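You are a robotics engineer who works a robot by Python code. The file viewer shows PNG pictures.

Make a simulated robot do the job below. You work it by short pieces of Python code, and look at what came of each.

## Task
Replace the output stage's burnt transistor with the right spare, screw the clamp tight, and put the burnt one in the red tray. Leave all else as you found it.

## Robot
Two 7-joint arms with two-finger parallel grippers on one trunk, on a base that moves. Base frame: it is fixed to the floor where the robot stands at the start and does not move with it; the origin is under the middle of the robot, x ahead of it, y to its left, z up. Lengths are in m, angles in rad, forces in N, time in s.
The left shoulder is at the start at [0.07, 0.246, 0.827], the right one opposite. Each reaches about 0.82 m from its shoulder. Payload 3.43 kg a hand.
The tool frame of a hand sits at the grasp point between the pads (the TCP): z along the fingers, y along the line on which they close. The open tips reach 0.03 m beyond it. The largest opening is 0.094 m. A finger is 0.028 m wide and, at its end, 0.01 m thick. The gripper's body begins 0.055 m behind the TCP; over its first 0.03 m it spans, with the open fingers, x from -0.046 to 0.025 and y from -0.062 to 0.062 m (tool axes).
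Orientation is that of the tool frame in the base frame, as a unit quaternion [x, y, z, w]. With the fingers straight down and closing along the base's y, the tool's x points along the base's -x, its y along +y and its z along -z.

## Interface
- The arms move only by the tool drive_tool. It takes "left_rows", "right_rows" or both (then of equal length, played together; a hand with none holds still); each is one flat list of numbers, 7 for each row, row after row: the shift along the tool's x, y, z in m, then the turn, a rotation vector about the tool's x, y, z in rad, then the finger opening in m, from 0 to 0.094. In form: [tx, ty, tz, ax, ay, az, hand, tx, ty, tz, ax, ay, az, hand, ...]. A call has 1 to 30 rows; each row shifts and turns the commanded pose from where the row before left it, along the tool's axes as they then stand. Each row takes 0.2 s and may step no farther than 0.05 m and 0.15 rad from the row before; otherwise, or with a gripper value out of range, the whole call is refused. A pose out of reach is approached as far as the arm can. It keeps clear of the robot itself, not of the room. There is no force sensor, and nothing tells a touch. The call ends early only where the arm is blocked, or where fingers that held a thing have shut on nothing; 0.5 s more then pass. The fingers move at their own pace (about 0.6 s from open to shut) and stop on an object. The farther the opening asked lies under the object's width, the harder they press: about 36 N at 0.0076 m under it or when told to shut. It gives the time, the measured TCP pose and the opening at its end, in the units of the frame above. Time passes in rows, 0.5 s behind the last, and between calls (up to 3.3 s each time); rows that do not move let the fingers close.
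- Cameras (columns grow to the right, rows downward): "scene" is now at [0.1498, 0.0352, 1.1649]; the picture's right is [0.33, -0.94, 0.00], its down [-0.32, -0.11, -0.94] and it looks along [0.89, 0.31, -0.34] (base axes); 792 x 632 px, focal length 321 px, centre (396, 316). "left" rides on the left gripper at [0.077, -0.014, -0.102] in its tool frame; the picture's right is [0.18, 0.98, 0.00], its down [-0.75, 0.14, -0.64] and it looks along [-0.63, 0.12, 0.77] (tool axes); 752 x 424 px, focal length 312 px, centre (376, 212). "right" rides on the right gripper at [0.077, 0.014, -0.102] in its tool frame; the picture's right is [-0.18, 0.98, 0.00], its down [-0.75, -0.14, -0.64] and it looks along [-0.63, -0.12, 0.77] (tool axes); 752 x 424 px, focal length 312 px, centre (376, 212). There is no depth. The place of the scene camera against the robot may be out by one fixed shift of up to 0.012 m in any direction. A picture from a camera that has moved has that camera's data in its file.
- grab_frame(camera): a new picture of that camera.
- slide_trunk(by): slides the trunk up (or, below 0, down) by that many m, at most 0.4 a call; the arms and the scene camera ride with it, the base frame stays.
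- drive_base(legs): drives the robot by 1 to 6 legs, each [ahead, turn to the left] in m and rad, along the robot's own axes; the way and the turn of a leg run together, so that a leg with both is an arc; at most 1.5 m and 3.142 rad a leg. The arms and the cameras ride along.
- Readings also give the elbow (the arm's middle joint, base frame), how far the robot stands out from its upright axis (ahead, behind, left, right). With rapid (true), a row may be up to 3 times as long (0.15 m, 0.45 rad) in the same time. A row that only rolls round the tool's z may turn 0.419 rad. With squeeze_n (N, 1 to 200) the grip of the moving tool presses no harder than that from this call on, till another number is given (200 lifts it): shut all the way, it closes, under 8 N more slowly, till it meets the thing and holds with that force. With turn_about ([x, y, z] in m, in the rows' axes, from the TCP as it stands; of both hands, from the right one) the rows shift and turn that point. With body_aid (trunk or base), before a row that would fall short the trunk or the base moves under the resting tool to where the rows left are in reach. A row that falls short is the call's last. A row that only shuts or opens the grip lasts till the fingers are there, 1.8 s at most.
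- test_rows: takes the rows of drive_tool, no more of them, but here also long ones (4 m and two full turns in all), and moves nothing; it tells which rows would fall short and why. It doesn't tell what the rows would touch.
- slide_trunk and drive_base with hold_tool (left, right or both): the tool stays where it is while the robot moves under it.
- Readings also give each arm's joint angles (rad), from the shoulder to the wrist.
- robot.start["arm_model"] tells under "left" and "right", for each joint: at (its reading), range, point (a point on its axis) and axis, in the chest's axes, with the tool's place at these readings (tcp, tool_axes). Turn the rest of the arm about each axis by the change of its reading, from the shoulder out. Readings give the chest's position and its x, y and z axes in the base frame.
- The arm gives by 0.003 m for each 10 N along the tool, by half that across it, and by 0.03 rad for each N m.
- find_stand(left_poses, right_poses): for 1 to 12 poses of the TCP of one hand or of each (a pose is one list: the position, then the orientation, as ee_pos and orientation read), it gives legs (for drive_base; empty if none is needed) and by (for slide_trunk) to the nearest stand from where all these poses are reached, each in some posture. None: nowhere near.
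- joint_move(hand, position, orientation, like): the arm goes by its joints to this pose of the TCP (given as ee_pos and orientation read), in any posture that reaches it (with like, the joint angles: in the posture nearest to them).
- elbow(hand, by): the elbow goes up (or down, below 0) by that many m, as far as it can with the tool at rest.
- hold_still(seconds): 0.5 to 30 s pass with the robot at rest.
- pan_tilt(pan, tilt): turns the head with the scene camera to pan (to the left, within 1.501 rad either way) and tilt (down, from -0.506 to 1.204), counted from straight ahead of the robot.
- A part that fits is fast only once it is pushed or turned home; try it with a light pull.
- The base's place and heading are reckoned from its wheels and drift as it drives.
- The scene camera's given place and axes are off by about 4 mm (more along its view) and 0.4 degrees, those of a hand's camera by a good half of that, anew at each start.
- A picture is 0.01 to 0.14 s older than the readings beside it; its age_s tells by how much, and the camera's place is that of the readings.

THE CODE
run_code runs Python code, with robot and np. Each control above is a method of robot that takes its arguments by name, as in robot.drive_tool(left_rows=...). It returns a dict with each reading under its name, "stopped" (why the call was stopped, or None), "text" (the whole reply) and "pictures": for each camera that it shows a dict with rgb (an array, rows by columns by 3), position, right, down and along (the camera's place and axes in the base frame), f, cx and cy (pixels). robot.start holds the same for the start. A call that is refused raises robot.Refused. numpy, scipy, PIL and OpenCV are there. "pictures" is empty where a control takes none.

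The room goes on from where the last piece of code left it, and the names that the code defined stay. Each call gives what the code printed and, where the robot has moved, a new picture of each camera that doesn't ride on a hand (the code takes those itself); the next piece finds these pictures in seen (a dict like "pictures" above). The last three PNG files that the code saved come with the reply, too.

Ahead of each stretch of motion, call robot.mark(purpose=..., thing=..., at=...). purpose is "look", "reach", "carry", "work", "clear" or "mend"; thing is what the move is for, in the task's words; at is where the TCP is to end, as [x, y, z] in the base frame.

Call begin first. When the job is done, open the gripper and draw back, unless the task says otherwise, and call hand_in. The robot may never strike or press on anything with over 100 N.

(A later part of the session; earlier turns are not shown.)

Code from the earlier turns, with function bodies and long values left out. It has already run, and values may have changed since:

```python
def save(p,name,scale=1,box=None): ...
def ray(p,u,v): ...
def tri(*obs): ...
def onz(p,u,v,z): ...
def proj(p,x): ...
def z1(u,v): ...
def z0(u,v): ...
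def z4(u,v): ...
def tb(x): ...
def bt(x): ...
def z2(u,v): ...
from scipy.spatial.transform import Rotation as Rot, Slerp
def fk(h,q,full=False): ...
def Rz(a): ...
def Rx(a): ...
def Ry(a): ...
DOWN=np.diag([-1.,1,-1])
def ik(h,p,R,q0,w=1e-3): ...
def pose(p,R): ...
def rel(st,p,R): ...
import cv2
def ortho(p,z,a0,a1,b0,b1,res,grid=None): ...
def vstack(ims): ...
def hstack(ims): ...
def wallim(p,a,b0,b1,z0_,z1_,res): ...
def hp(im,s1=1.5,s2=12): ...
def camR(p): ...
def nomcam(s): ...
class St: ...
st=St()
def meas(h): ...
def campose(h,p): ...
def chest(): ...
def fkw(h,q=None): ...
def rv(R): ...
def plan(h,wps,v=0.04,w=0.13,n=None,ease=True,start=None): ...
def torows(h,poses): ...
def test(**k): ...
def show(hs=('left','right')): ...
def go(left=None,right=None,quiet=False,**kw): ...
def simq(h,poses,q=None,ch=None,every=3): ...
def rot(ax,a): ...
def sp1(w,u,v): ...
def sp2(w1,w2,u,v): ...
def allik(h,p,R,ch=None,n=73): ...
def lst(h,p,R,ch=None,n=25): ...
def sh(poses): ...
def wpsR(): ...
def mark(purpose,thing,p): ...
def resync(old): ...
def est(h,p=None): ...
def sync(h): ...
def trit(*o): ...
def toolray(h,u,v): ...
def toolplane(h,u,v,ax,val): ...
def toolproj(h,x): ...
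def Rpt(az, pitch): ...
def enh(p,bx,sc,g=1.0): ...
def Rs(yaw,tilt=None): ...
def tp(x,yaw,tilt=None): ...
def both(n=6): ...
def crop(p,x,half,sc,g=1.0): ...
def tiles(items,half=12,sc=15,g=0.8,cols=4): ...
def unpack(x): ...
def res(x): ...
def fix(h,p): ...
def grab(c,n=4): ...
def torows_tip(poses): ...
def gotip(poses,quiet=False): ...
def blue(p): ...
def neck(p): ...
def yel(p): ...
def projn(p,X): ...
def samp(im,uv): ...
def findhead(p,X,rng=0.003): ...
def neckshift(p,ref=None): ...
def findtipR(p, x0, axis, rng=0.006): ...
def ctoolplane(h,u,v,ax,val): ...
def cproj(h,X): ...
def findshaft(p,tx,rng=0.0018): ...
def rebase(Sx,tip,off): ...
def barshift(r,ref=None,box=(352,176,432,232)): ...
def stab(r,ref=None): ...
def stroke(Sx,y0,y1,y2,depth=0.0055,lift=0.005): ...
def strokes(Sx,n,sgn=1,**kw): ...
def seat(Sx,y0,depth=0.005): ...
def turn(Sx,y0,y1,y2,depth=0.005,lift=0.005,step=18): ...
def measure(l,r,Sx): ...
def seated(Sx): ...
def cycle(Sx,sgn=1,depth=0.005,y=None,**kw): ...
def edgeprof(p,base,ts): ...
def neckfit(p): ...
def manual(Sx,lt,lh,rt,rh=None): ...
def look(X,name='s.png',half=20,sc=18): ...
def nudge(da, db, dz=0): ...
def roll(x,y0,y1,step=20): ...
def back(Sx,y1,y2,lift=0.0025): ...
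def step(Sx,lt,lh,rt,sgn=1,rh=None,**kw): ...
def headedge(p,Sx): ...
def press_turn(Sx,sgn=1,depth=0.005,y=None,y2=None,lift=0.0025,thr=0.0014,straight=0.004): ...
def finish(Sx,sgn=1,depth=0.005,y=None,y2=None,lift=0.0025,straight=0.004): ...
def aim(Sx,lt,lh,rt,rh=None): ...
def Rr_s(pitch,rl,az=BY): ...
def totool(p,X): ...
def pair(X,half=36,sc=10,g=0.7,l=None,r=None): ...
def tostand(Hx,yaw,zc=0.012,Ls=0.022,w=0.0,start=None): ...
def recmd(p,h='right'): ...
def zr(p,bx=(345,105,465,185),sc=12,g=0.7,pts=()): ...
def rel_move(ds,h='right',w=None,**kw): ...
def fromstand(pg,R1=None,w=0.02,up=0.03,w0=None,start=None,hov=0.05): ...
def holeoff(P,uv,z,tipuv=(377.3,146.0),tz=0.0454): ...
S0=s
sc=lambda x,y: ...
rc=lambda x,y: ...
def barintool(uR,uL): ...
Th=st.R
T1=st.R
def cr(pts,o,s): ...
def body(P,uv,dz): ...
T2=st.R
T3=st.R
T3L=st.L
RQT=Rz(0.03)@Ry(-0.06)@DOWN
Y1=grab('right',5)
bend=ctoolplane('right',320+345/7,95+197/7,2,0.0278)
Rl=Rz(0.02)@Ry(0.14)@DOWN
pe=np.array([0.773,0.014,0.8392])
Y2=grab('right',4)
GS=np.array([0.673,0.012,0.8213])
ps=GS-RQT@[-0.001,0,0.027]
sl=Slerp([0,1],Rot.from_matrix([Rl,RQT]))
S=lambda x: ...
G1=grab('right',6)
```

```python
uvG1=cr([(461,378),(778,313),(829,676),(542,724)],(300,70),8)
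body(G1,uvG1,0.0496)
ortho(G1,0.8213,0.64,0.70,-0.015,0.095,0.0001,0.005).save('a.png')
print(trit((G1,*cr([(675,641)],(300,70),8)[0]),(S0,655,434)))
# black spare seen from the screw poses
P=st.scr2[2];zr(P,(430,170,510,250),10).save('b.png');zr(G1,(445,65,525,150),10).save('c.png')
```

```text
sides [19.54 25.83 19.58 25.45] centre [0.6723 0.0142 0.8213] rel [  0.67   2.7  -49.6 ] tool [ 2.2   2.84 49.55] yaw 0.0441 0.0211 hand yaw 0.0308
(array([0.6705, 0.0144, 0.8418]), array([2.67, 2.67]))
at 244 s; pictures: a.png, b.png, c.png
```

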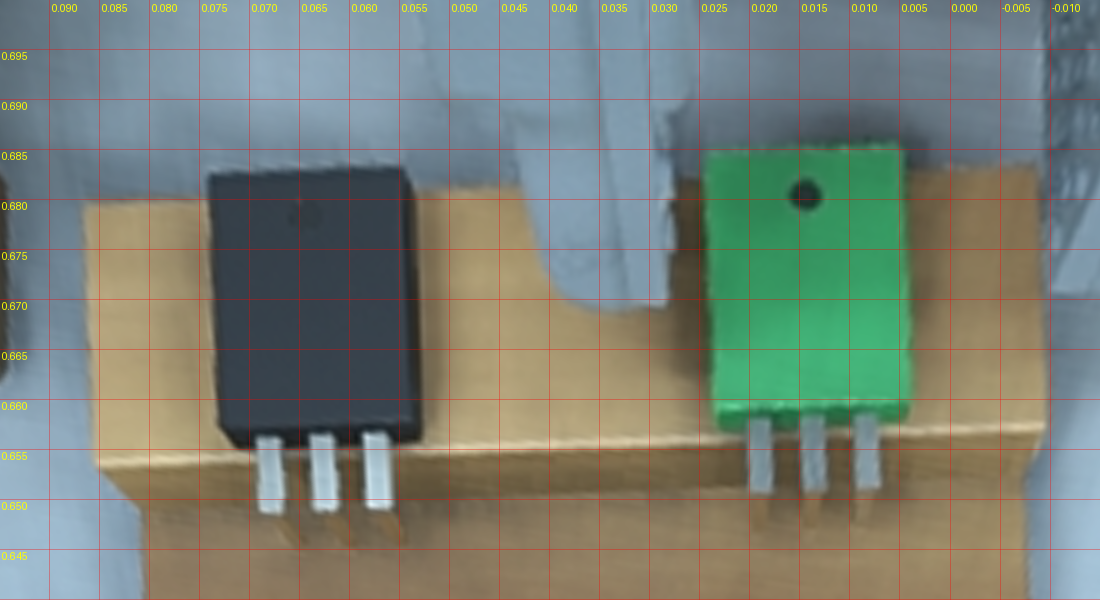

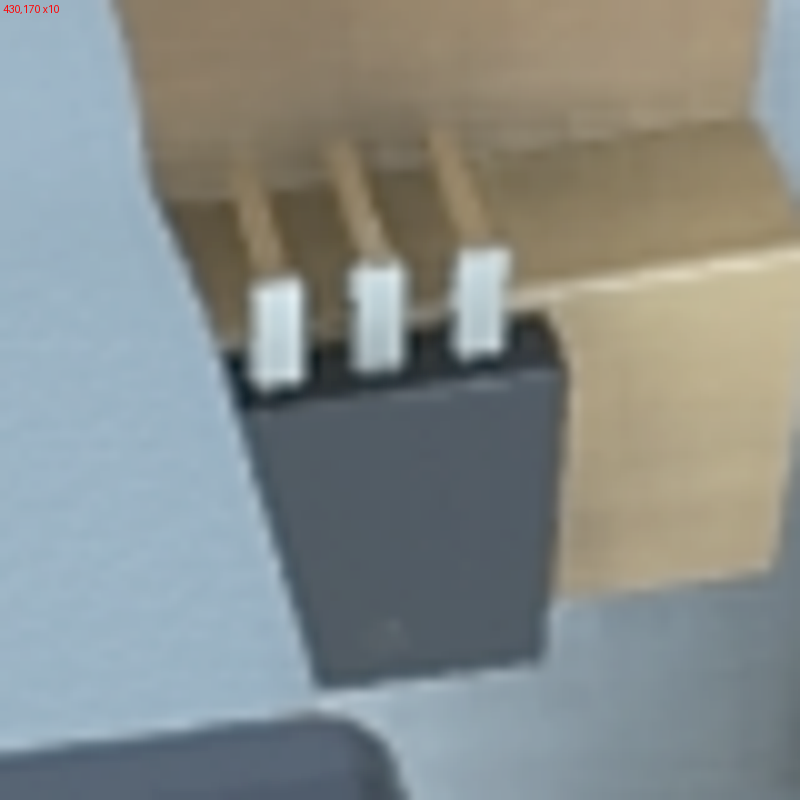

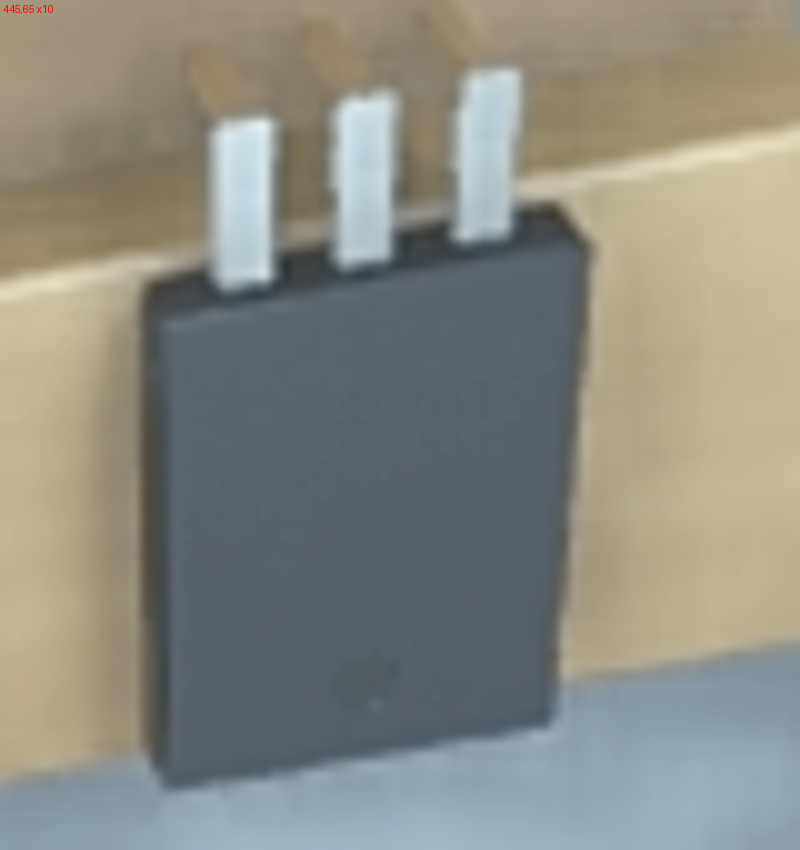

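```python
t,R=G1['tool'];d=R@(np.array([2.2,2.84,49.55])-[-0.5,0,27.8])/1000
p,Rc=st.cmd['right'];Rn=Rot.from_rotvec([0.002,0,0.008]).as_matrix()@Rc
go(right=[(p+d*[0.8,0.8,0.45],Rn,0.03),(p+d*[1,1,0.8],Rn,0.03),(p+d,Rn,0.03)])
G2=grab('right',6);print(G2['tool'])
hstack([zr(G2,(320,95,440,205),7),zr(T1,(320,95,440,205),7)]).save('a.png')
ortho(G2,G2['tool'][0][2]-0.0277,0.64,0.70,-0.015,0.095,0.0001,0.005).save('b.png')
```

```text
t 244.9
right p [0.6702 0.0138 0.8488] err mm [ 1.3294 -0.8273  0.4903] rot [-0.0021 -0.0025  0.0041] w 0.0291 q [1.408, 1.99, 1.009, 2.1, -1.66, -1.021, 0.466] elb [ 0.3965 -0.0168  1.2482]
(array([0.6705, 0.0132, 0.8476]), array([[-0.9975, -0.0405,  0.0583],
       [-0.0405,  0.9992,  0.0001],
       [-0.0583, -0.0023, -0.9983]]))
at 245 s; pictures: scene, a.png, b.png
```

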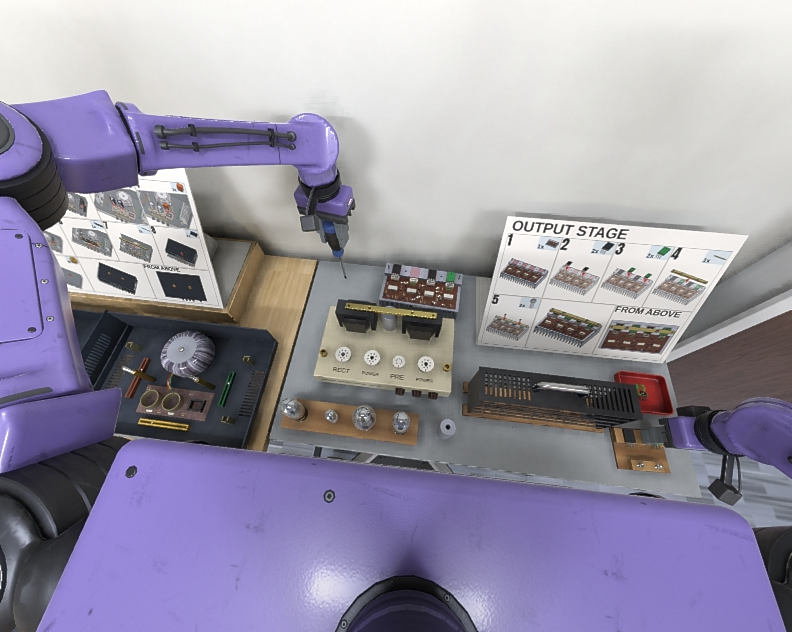

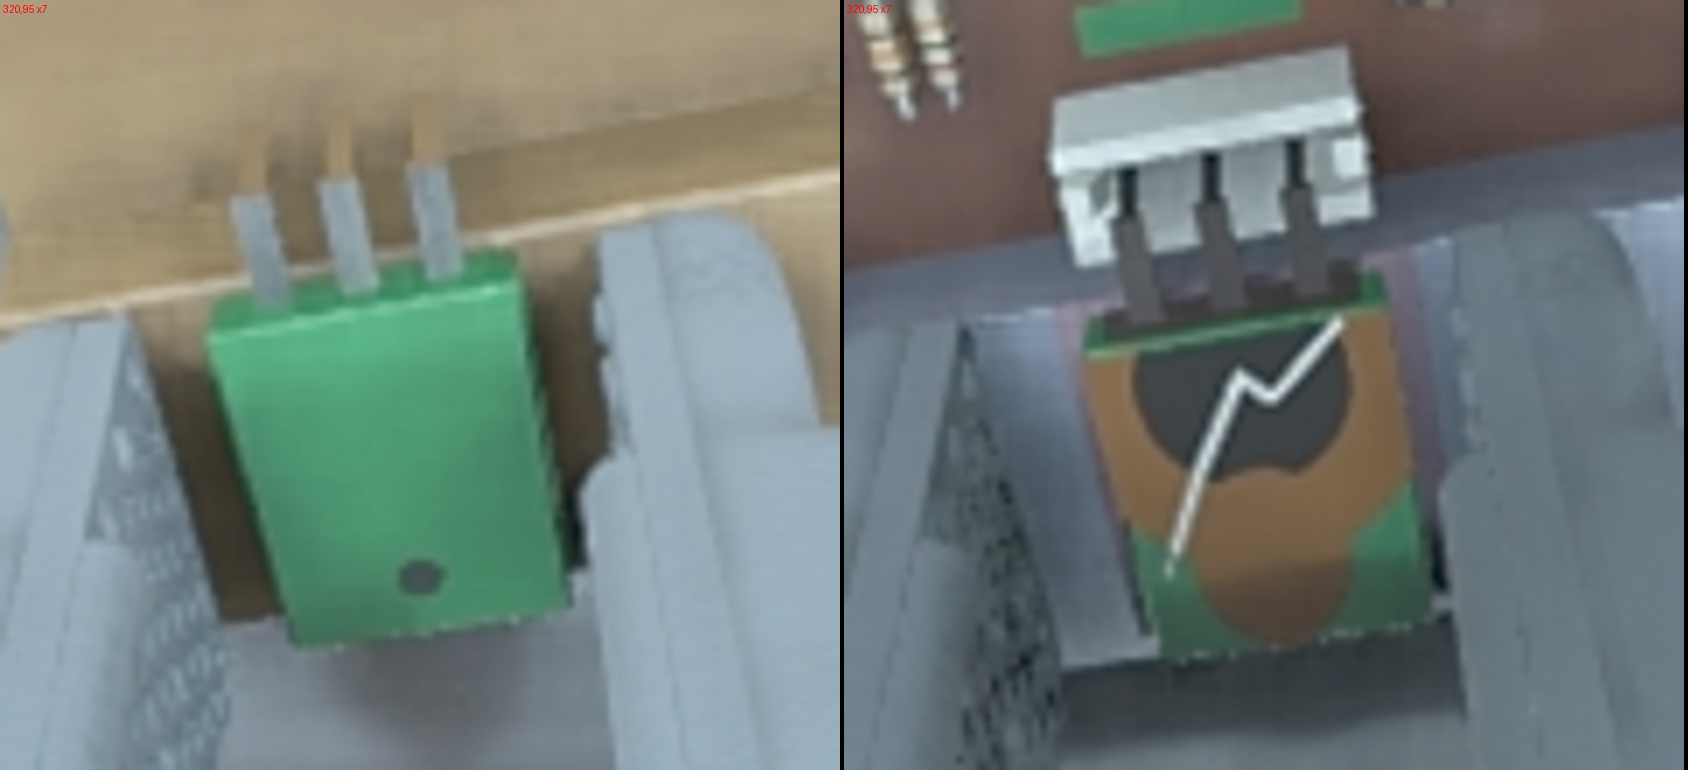

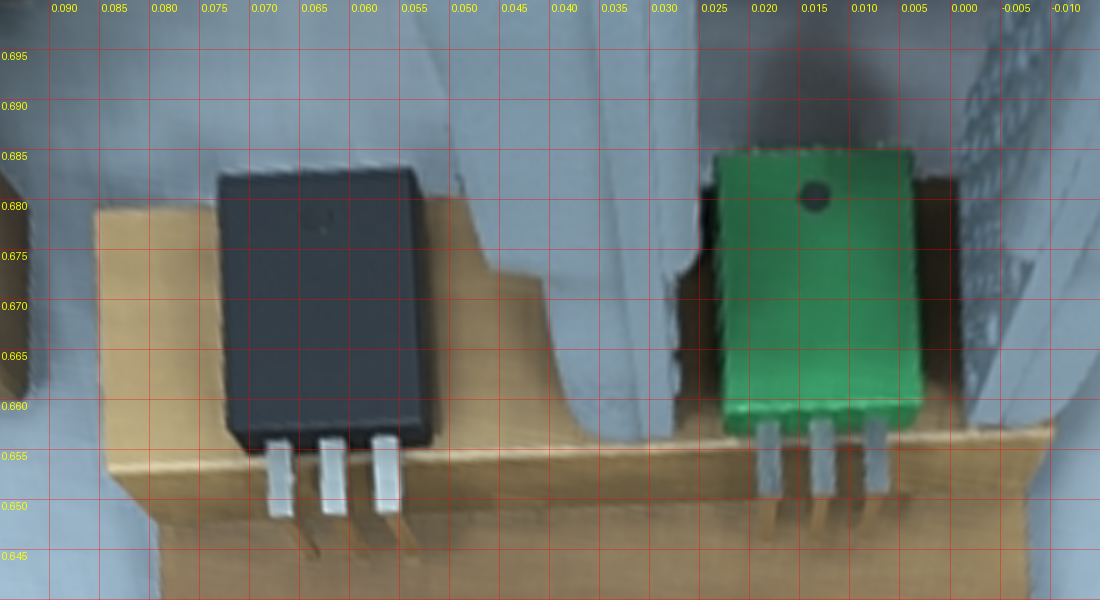

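```python
p,Rc=st.cmd['right'];p=p+[-0.0002,0,-0.0008]
go(right=[(p,Rc,0.025),(p,Rc,0.0)])
G3=grab('right',5)
mark('carry','green spare transistor',T2['tool'][0])
rel_move([(0,0,3),(0,0,9),(0,0,20)])
G4=grab('right',5)
hstack([zr(x,(330,100,420,195),6) for x in (G3,G4,T3)]).save('a.png')
```

```text
t 245.7
right p [0.6703 0.0143 0.8487] err mm [ 1.6054 -0.3866  1.1903] rot [-0.0021 -0.0025  0.0041] w 0.0186 q [1.408, 1.99, 1.007, 2.1, -1.66, -1.019, 0.466] elb [ 0.3965 -0.0168  1.2482]
t 246.8
right p [0.6709 0.0139 0.8675] err mm [ 2.2284 -0.721  -0.0097] rot [-0.0021 -0.0025  0.0041] w 0.0186 q [1.403, 2.035, 1.063, 2.142, -1.62, -1.082, 0.464] elb [ 0.3878 -0.0151  1.2478]
at 247 s; pictures: scene, a.png
```

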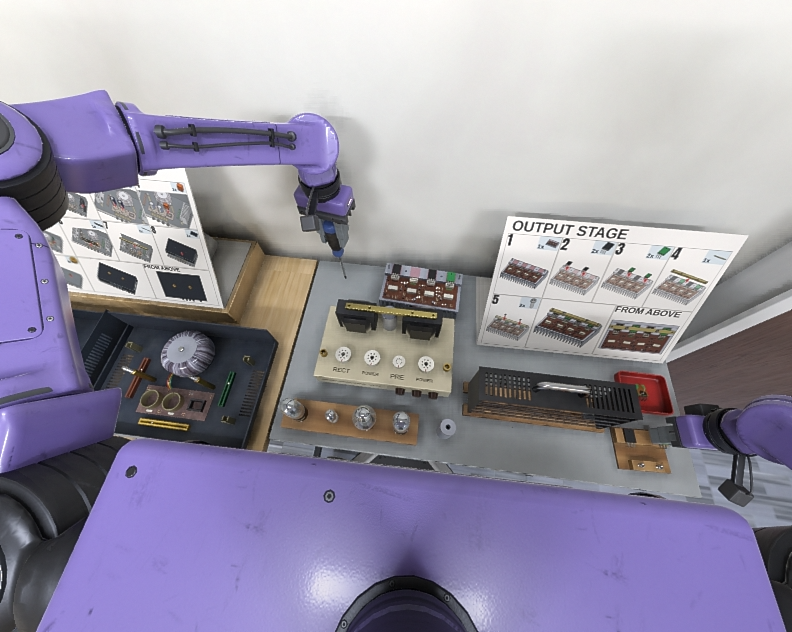

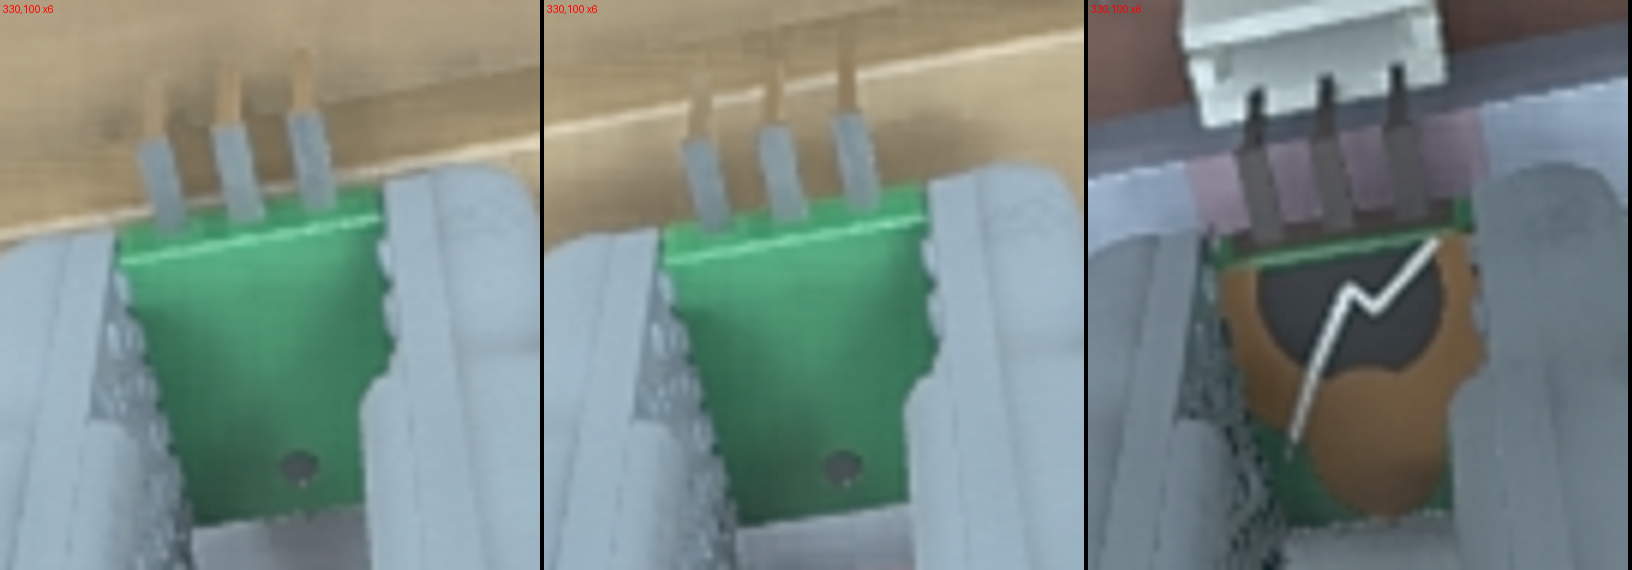

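```python
Rs_=[G2['tool'][1],G3['tool'][1],G4['tool'][1],meas('right')[1]]
st.cmd['right']=(est('right')[0],Rot.from_matrix(Rs_).mean().as_matrix())
p0,R0=st.cmd['right']
RQ2=Rz(-0.064)@Ry(-0.059)@DOWN
ph=np.array([0.9885,0.5298,0.884+0.017])
Rm=Rz(-0.015)@Ry(-0.06)@DOWN
pl=plan('right',[([0.685,0.018,0.94],R0,0),([0.745,0.075,1.02],R0,0),([0.83,0.27,1.045],Rm,0),([0.915,0.44,1.025],RQ2,0),(ph+[-0.008,-0.004,0.05],RQ2,0),(ph,RQ2,0)],v=0.035)
go(right=pl);both(6);U1=st.R;print(U1['tool'])
def gray(p):
    g=cv2.cvtColor(p['rgb'],cv2.COLOR_RGB2GRAY).astype('f4');g=np.log(g+12);g=g-cv2.GaussianBlur(g,(0,0),9);return np.clip(128+g*110,0,255).astype('u1')
from scipy.optimize import least_squares
def relpose(ref,cur,dz,sel,verbose=True):
    """pose of the current tool in the reference picture's own frame, from features on the plane dz under the reference TCP"""
    t0,R0=ref['tool'];t1,R1=cur['tool'];g0,g1=gray(ref),gray(cur)
    f=cv2.goodFeaturesToTrack(g0,900,0.02,4)[:,0]
    X=np.array([tb(onz(ref,u+.5,v+.5,t0[2]-dz)) for u,v in f]);m=np.array([sel(x,q) for x,q in zip(X,f)]);f,X=f[m],X[m]
    x=np.zeros(6);pr=lambda x:cproj('right',(X-t1-x[:3])@(Rot.from_rotvec(x[3:]).as_matrix()@R1))-0.5
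    for it in range(3):
        Hh,_=cv2.findHomography(f,pr(x).astype('f4'));w=cv2.warpPerspective(g1,Hh,(752,424),flags=cv2.INTER_CUBIC|cv2.WARP_INVERSE_MAP)
        q,ok,_=cv2.calcOpticalFlowPyrLK(g0,w,f.astype('f4'),None,winSize=(11,11),maxLevel=2 if it==0 else 0)
        q=cv2.perspectiveTransform(q[None],Hh)[0];ok=ok[:,0]>0
        r=least_squares(lambda x:np.r_[(pr(x)-q)[ok].ravel(),np.repeat(x[3:]/0.002*0.15,30)],x,loss='cauchy',f_scale=0.25,x_scale=1e-3);x=r.x
    e=np.linalg.norm(pr(x)-q,axis=1)
    d=t1+x[:3]-t0;rr=rv(Rot.from_rotvec(x[3:]).as_matrix()@R1@R0.T)
    if verbose: print('n',ok.sum(),'med err',np.median(e[ok]).round(2),'cur-ref mm',(d*1000).round(2),'rot',rr.round(4))
    return d,rr
selQ=lambda x,q:0.90<x[0]-0.064*(x[1]-0.53)<0.962 and 0.43<x[1]<0.59 and q[1]>8
for P in (T1,T3,Th,U1): relpose(T2,P,0.0407,selQ)
hstack([zr(U1,(320,80,440,190),7),zr(st.L,(90,70,200,180),7)]).save('a.png')
```

```text
t 252.1
right p [0.9892 0.5308 0.903 ] err mm [0.7111 0.97   2.    ] rot [ 0.0011 -0.0058  0.0028] w 0.0186 q [1.265, 0.047, 1.576, 0.97, -1.391, -1.623, 1.52] elb [0.765  0.2778 1.1584]
(array([0.9887, 0.5314, 0.9037]), array([[-0.996 ,  0.0616,  0.0644],
       [ 0.0615,  0.9981, -0.0026],
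       [-0.0645,  0.0014, -0.9979]]))
n 204 med err 0.16 cur-ref mm [-0.92 -0.78  0.17] rot [-0.0054  0.0022  0.0087]
n 204 med err 0.19 cur-ref mm [ 0.45  0.83 10.21] rot [0.0009 0.0017 0.0009]
n 204 med err 0.18 cur-ref mm [-2.3   2.01 23.65] rot [-0.0055  0.0013  0.0088]
n 203 med err 0.24 cur-ref mm [ 0.95  2.78 18.37] rot [-0.0024 -0.0018  0.0048]
at 252 s; pictures: scene, a.png
```

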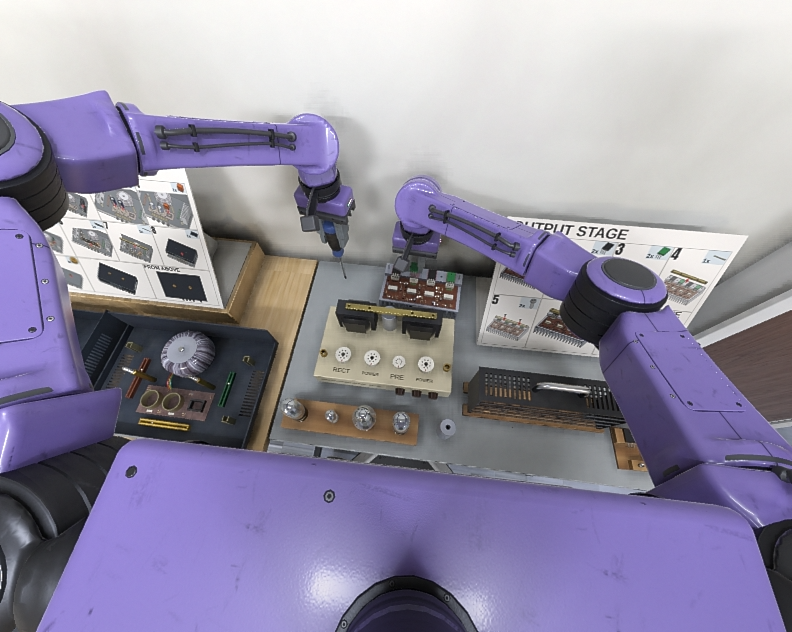

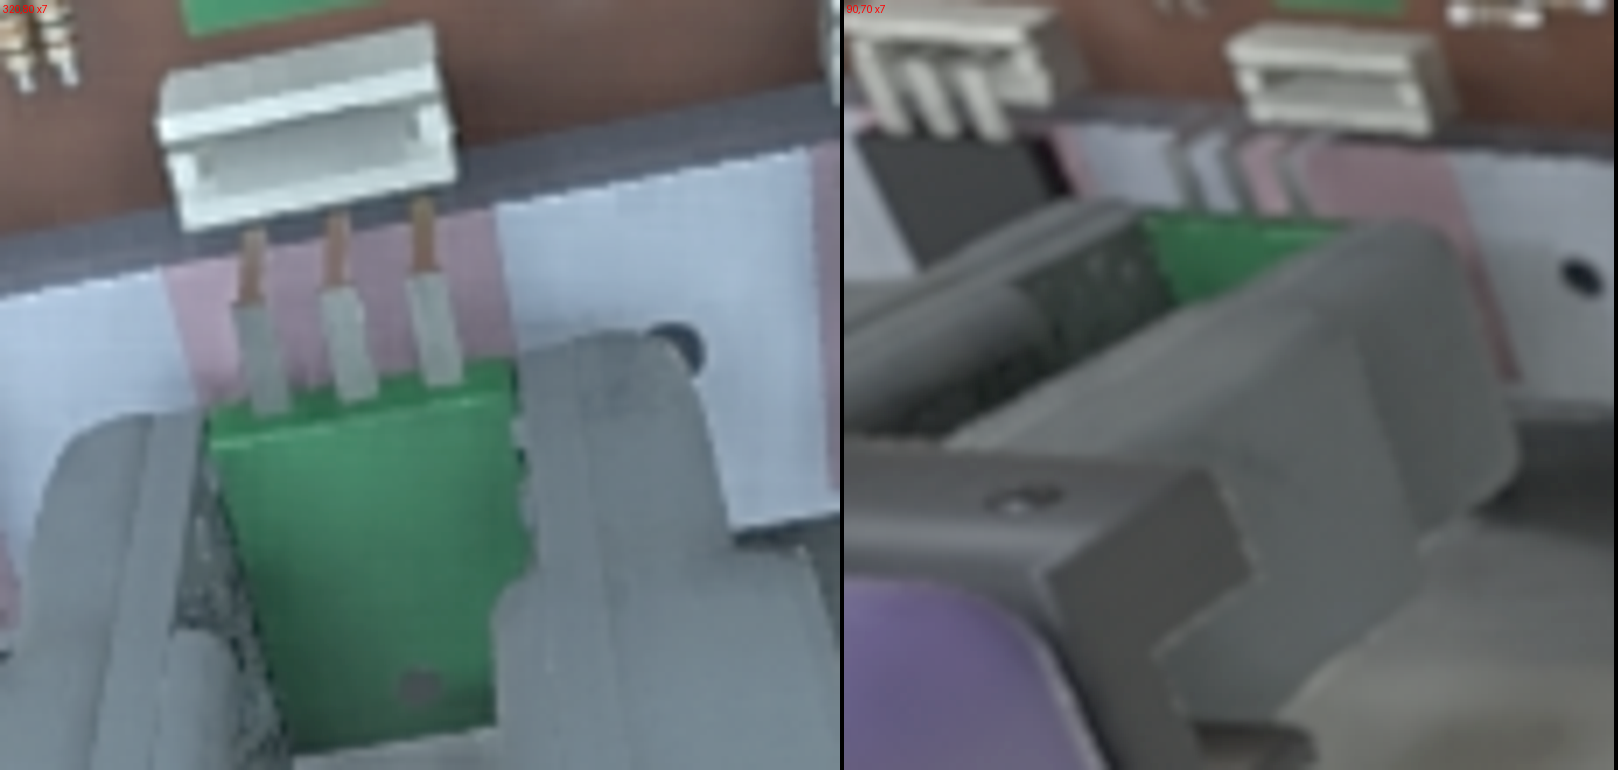

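```python
st.cmd['right']=(st.cmd['right'][0],est('right')[1])
p,Rc=st.cmd['right'];Rn=Rot.from_rotvec([0,0.002,-0.003]).as_matrix()@Rc
go(right=[(p+np.array([-0.1,-1.9,-6])/1000,Rn,0),(p+np.array([-0.1,-2.1,-10.2])/1000,Rn,0)])
both(6);U2=st.R;relpose(T2,U2,0.0407,selQ)
hstack([zr(U2,(320,80,440,190),7),zr(st.L,(90,70,200,180),7)]).save('a.png')
```

```text
t 252.8
right p [0.987  0.5283 0.8935] err mm [-1.3791  0.6342  2.7   ] rot [ 0.0002 -0.0021 -0.0007] w 0.0186 q [1.253, 0.049, 1.566, 0.962, -1.401, -1.6, 1.506] elb [0.7644 0.2775 1.1564]
n 203 med err 0.18 cur-ref mm [0.5  0.33 8.8 ] rot [-0.0042 -0.      0.0045]
at 253 s; pictures: scene, a.png
```

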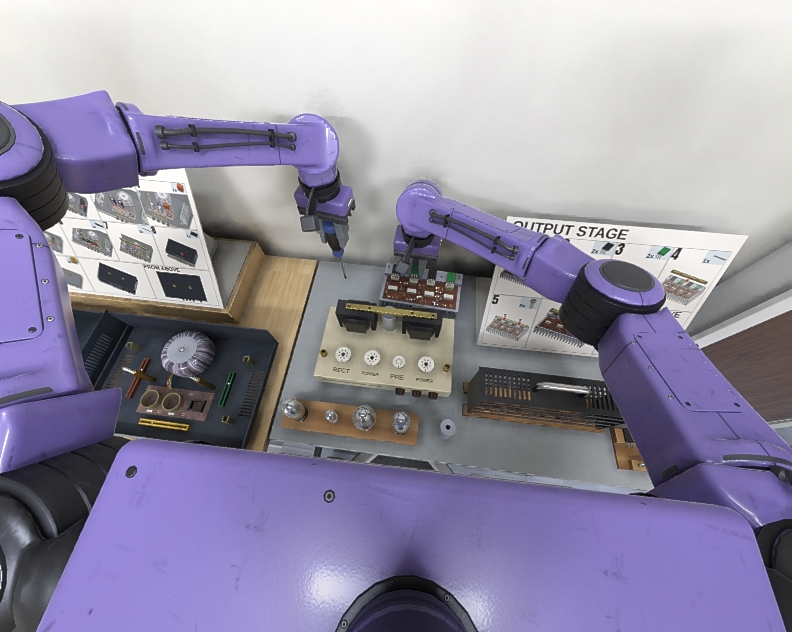

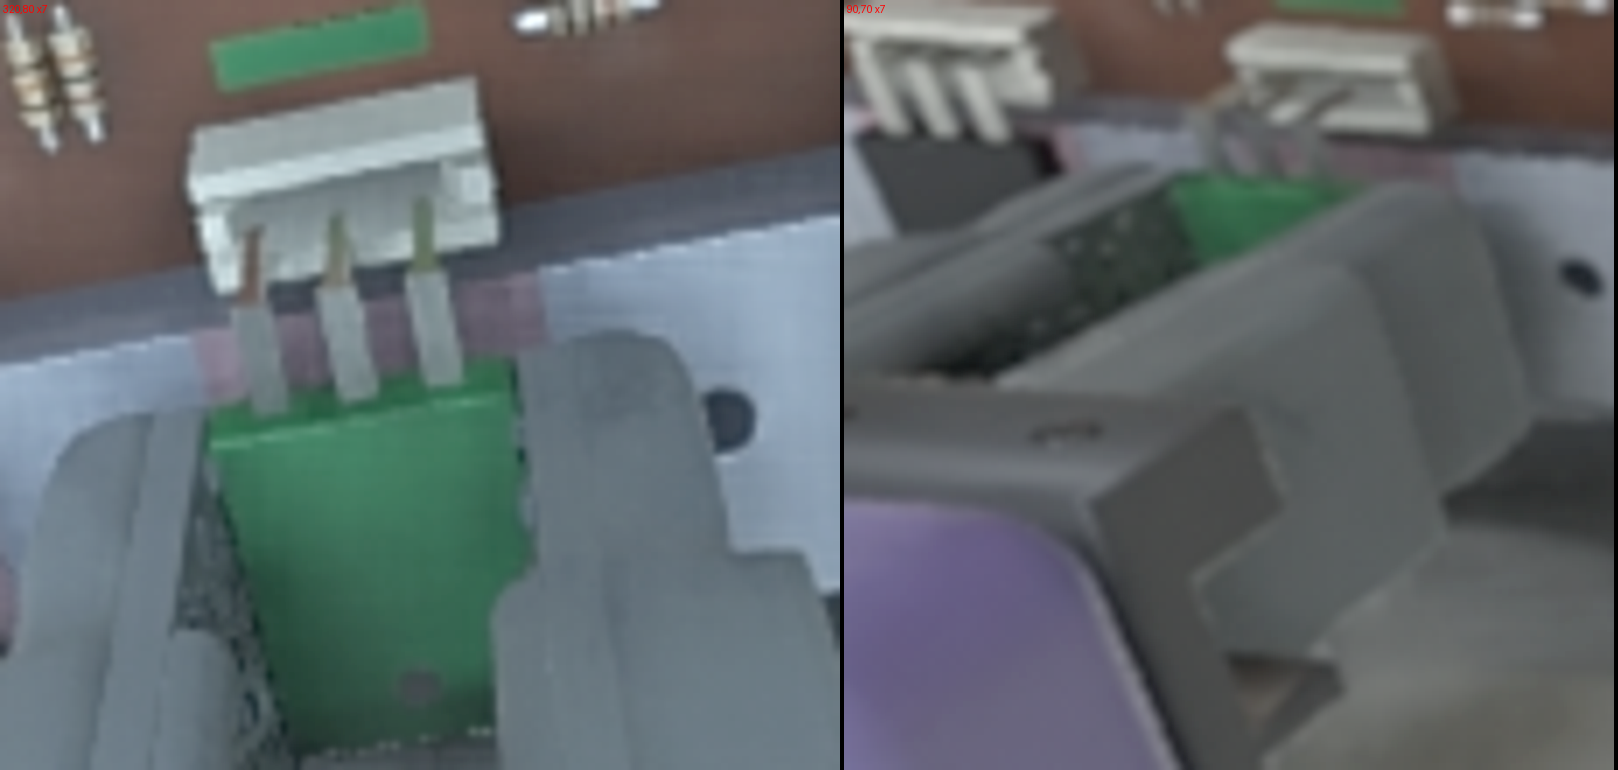

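```python
rel_move([(0.4,0.4,-1.5),(0.5,0.5,-4),(0.5,0.5,-6.5)])
both(6);U3=st.R;relpose(T2,U3,0.0407,selQ)
hstack([zr(U3,(320,80,440,190),7),zr(st.L,(90,70,200,180),7)]).save('a.png')
```

```text
t 253.8
right p [0.9885 0.5283 0.8867] err mm [-0.3944  0.0595  2.4   ] rot [-0.0021 -0.0004  0.0012] w 0.0186 q [1.246, 0.038, 1.559, 0.941, -1.408, -1.583, 1.491] elb [0.7626 0.2823 1.1513]
n 204 med err 0.16 cur-ref mm [1.1  0.38 2.57] rot [-0.0045 -0.0013  0.0047]
at 254 s; pictures: scene, a.png
```

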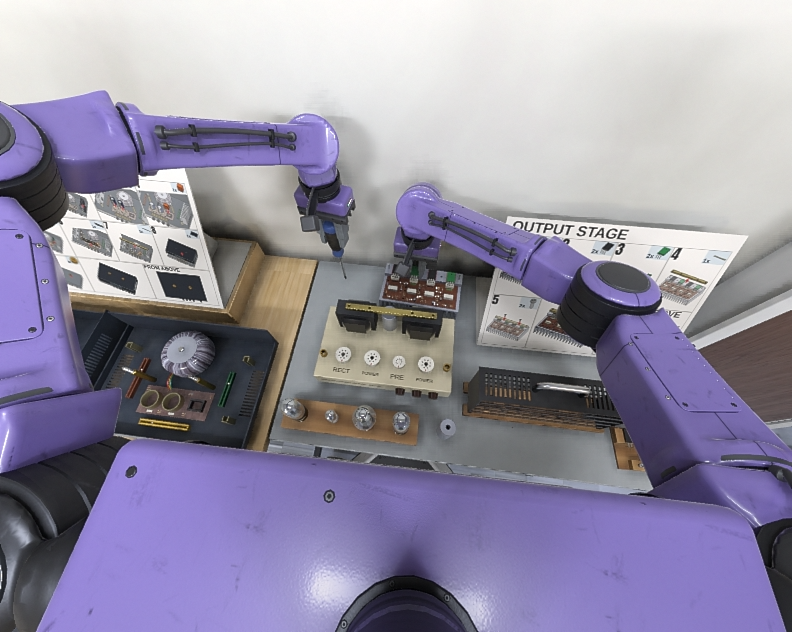

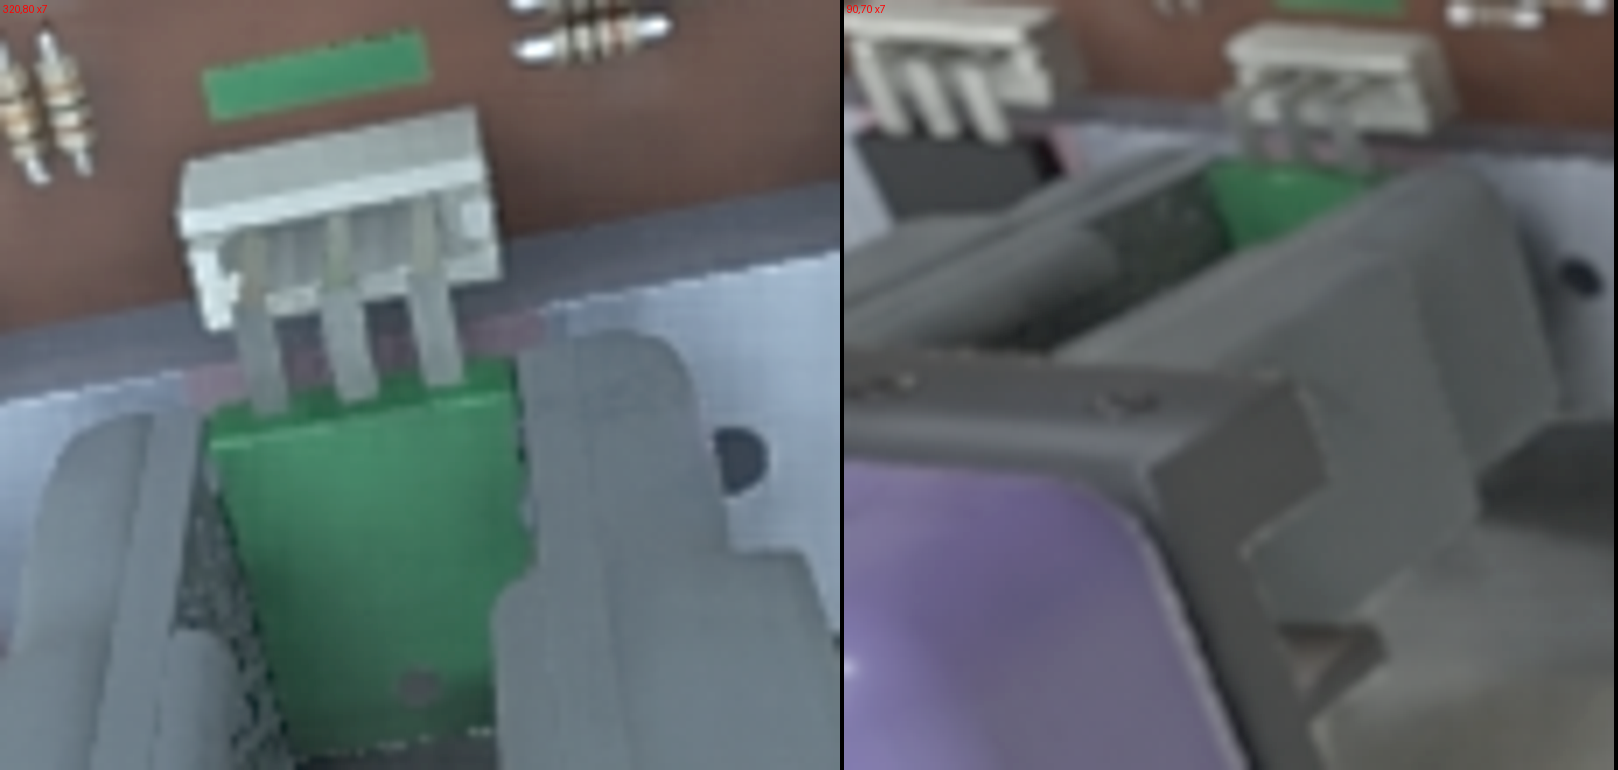

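```python
mark('work','green spare transistor',T2['tool'][0])
rel_move([(0,0.2,-2),(0,0.3,-4.5),(0,0.3,-7)])
both(6);U4=st.R;relpose(T2,U4,0.0407,selQ)
hstack([zr(U4,(320,80,440,190),7),zr(T2,(320,80,440,190),7)]).save('a.png')
```

```text
t 254.9
right p [0.9892 0.5292 0.8822] err mm [0.2653 0.6895 4.9   ] rot [-0.0021 -0.0004  0.0012] w 0.0186 q [1.241, 0.033, 1.552, 0.927, -1.414, -1.569, 1.48] elb [0.7619 0.2821 1.1522]
n 204 med err 0.16 cur-ref mm [ 1.72  0.01 -1.69] rot [-0.0045 -0.0032  0.0044]
at 255 s; pictures: scene, a.png
```

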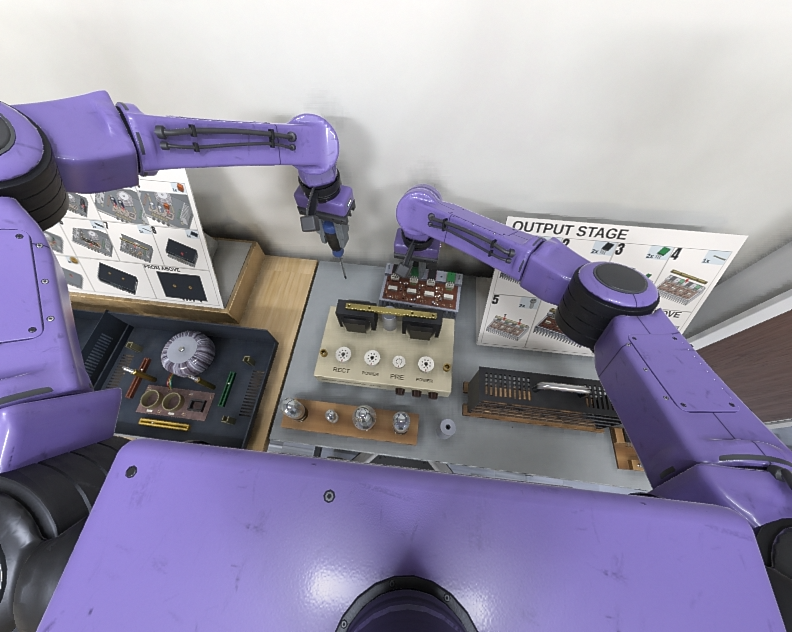

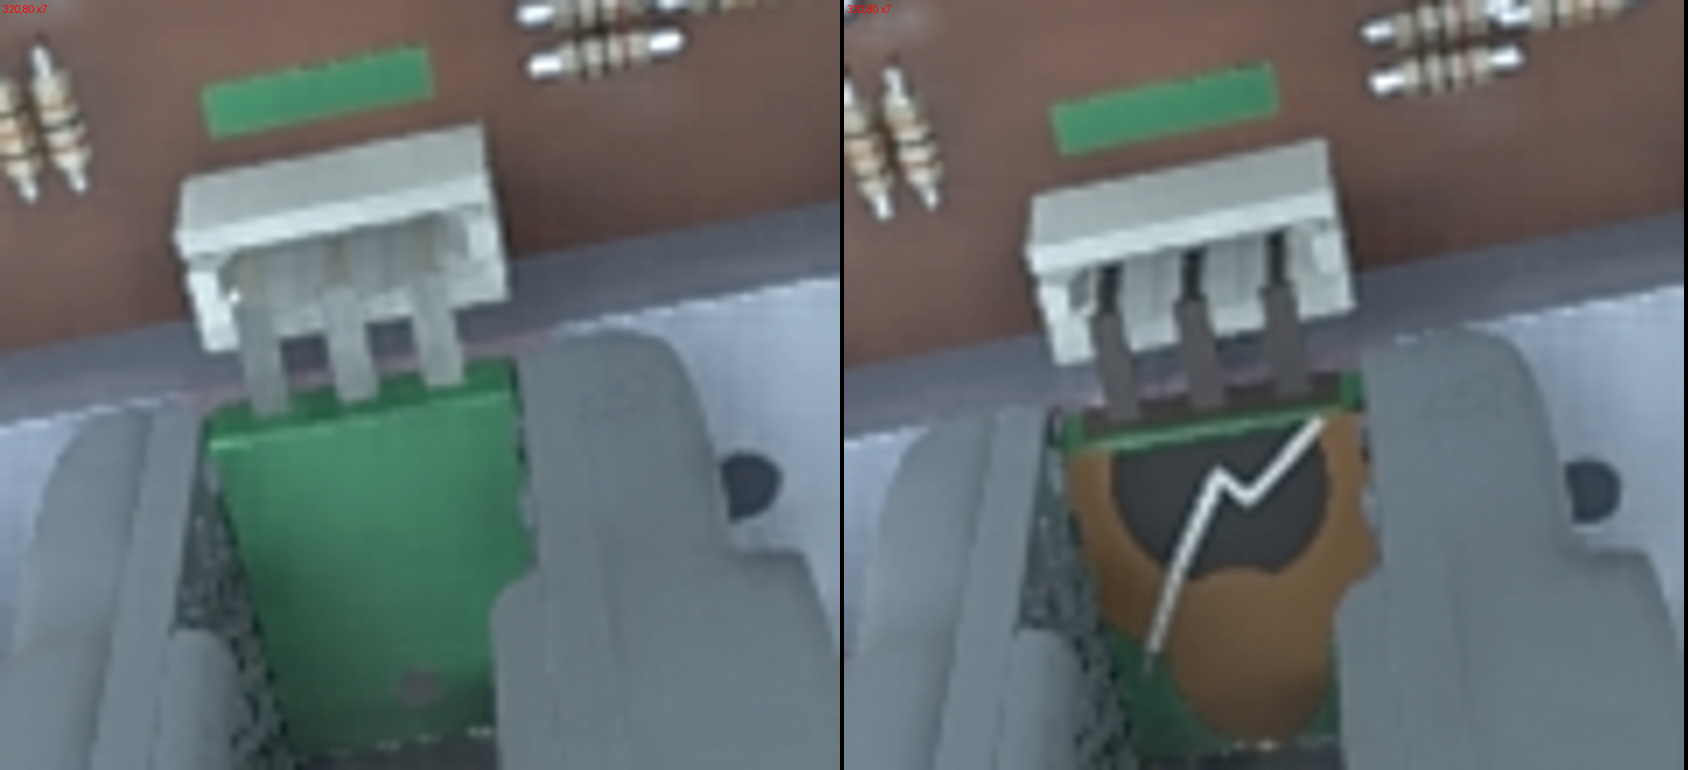

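```python
rel_move([(0,0,-2)])
U5=grab('right',5);relpose(T2,U5,0.0407,selQ)
rel_move([(0,0,4),(0,0,6.5)])
U6=grab('right',5);relpose(T2,U6,0.0407,selQ)
hstack([zr(U5,(320,80,440,190),7),zr(U6,(320,80,440,190),7)]).save('a.png')
```

```text
t 255.3
right p [0.9891 0.5292 0.8822] err mm [0.1695 0.6606 6.9   ] rot [ 0.0001 -0.0021  0.0012] w 0.0186 q [1.241, 0.03, 1.55, 0.92, -1.414, -1.566, 1.475] elb [0.7619 0.2821 1.1522]
n 204 med err 0.15 cur-ref mm [ 1.66 -0.01 -1.68] rot [-0.004  -0.0048  0.0045]
t 256.1
right p [0.9885 0.5289 0.8833] err mm [-0.3761  0.3917  1.5   ] rot [-0.0021 -0.0004  0.0012] w 0.0186 q [1.246, 0.03, 1.546, 0.923, -1.407, -1.569, 1.48] elb [0.763  0.2828 1.1537]
n 204 med err 0.15 cur-ref mm [ 1.7   0.93 -1.52] rot [-0.004  -0.0004  0.0045]
at 256 s; pictures: scene, a.png
```

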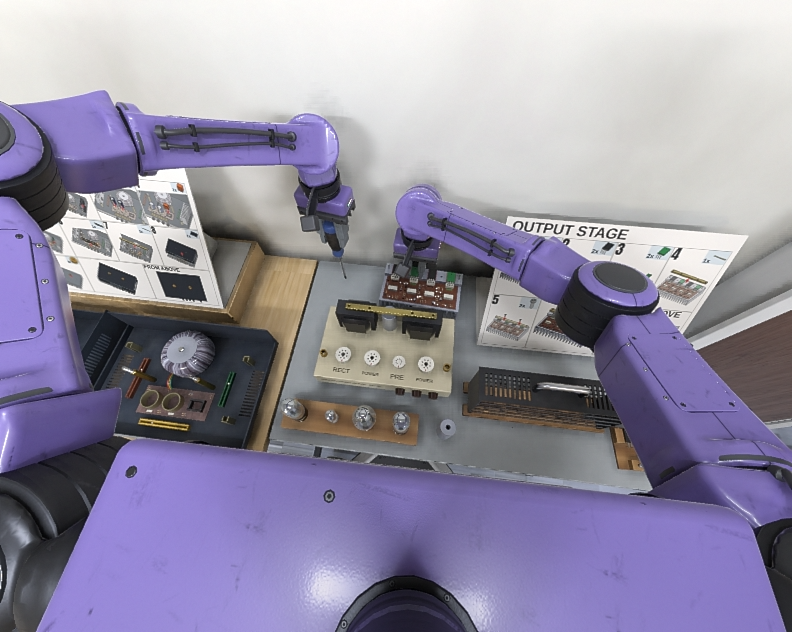

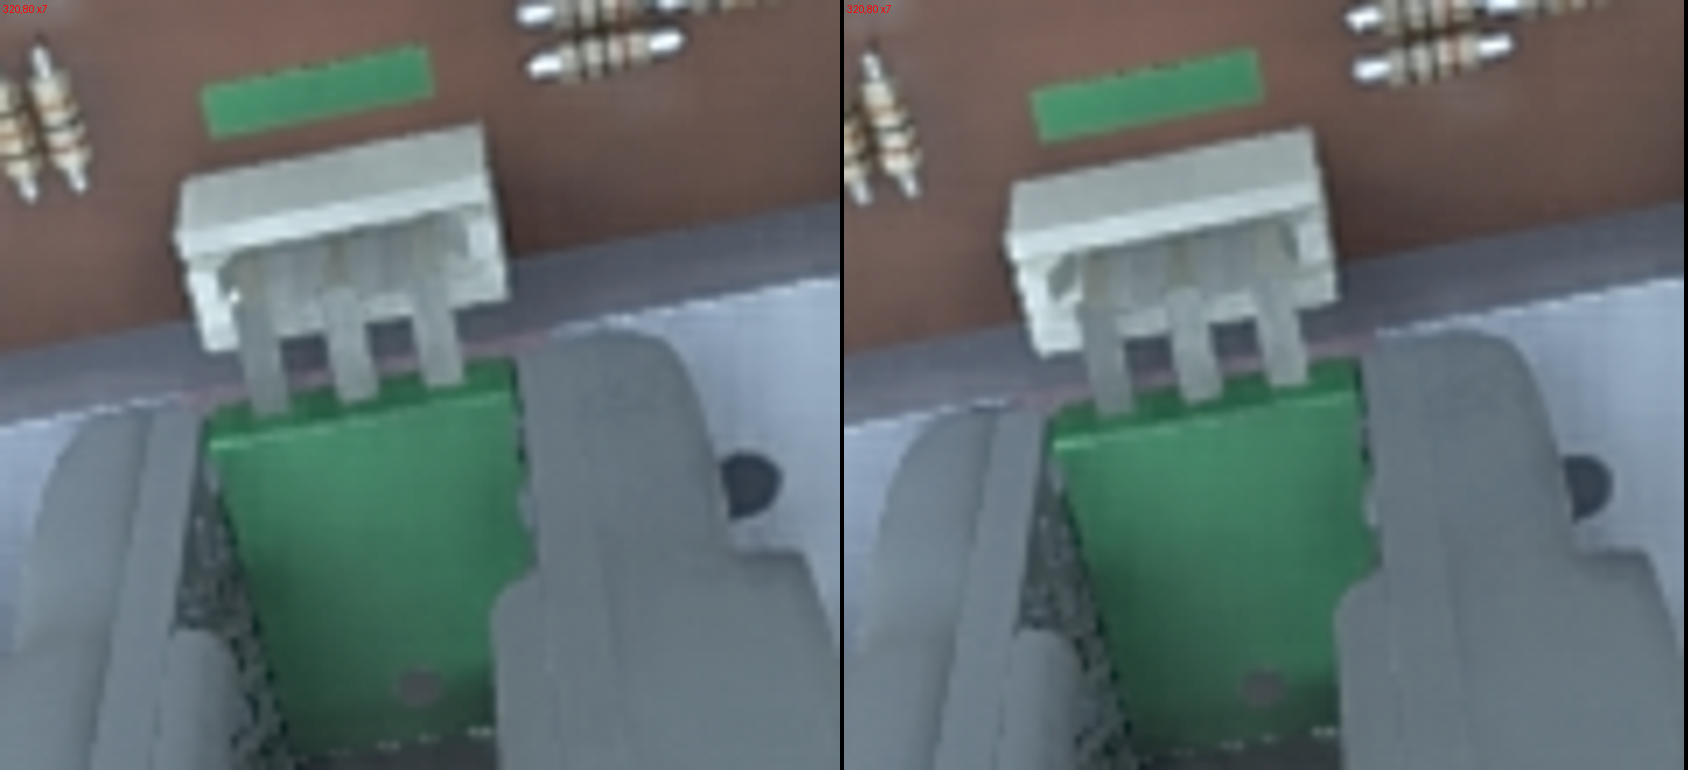

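```python
def residual(ref,cur,dzp,sel,dz,uvs,win=13):
    d,rr=relpose(ref,cur,dzp,sel,False);t0,R0=ref['tool'];t1=t0+d;R1=Rot.from_rotvec(rr).as_matrix()@R0
    f=np.array(uvs,'f4');c=np.array([[300,60],[450,60],[450,200],[300,200]],'f4')
    X=np.array([tb(onz(ref,u+.5,v+.5,t0[2]-dz)) for u,v in c]);Hh=cv2.getPerspectiveTransform(c,(cproj('right',(X-t1)@R1)-0.5).astype('f4'))
    w=cv2.warpPerspective(gray(cur),Hh,(752,424),flags=cv2.INTER_CUBIC|cv2.WARP_INVERSE_MAP)
    q,ok,_=cv2.calcOpticalFlowPyrLK(gray(ref),w,f,None,winSize=(win,win),maxLevel=0);return (q-f).round(2)
uv=cr([(395,372),(428,398),(492,325),(330,565),(370,475),(450,468)],(320,95),7)
print(residual(T1,T2,0.0409,selQ,0.0277,uv))
print(residual(T1,Th,0.0409,selQ,0.0277,uv))
uv2=cr([(207,157),(513,103),(235,262),(528,215)],(320,95),7)
print(residual(T1,T2,0.0409,selQ,0.034,uv2))
```

```text
[[-0.52  0.42]
 [-0.41  0.5 ]
 [-0.41  0.79]
 [ 1.35 -6.19]
 [-0.62  0.18]
 [-0.07  0.59]]
[[ 0.05  0.11]
 [ 0.09  0.08]
 [ 0.04  0.28]
 [ 0.15  0.16]
 [-0.03  0.41]
 [ 0.26  0.45]]
[[ 0.15  0.03]
 [-0.08  0.08]
 [ 0.03  0.03]
 [ 0.1  -0.09]]
at 256 s; pictures: none, as the robot has not moved
```

```python
rel_move([(-0.8,-0.9,0),(-0.8,-0.8,-2.5),(-0.8,-0.7,-6.5)])
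U7=grab('right',5);relpose(T2,U7,0.0407,selQ)
rel_move([(0,0,4),(0,0,7.5)])
U8=grab('right',5);relpose(T2,U8,0.0407,selQ)
hstack([zr(U7,(320,80,440,190),7),zr(U8,(320,80,440,190),7)]).save('a.png')
```

```text
t 256.9
right p [0.989  0.5281 0.8833] err mm [0.8752 0.2877 8.    ] rot [ 0.0003 -0.0041  0.0013] w 0.0186 q [1.246, 0.035, 1.541, 0.929, -1.408, -1.56, 1.477] elb [0.7624 0.2796 1.1527]
n 204 med err 0.13 cur-ref mm [ 1.28 -0.44 -1.74] rot [-0.0023 -0.0032  0.0051]
t 258.0
right p [0.9894 0.5276 0.8842] err mm [ 1.3356 -0.2001  1.4   ] rot [0.0056 0.0025 0.0014] w 0.0186 q [1.251, 0.044, 1.539, 0.941, -1.396, -1.564, 1.484] elb [0.7621 0.2812 1.1553]
n 204 med err 0.15 cur-ref mm [ 1.41 -0.62 -0.47] rot [0.0006 0.0007 0.0032]
at 258 s; pictures: scene, a.png
```

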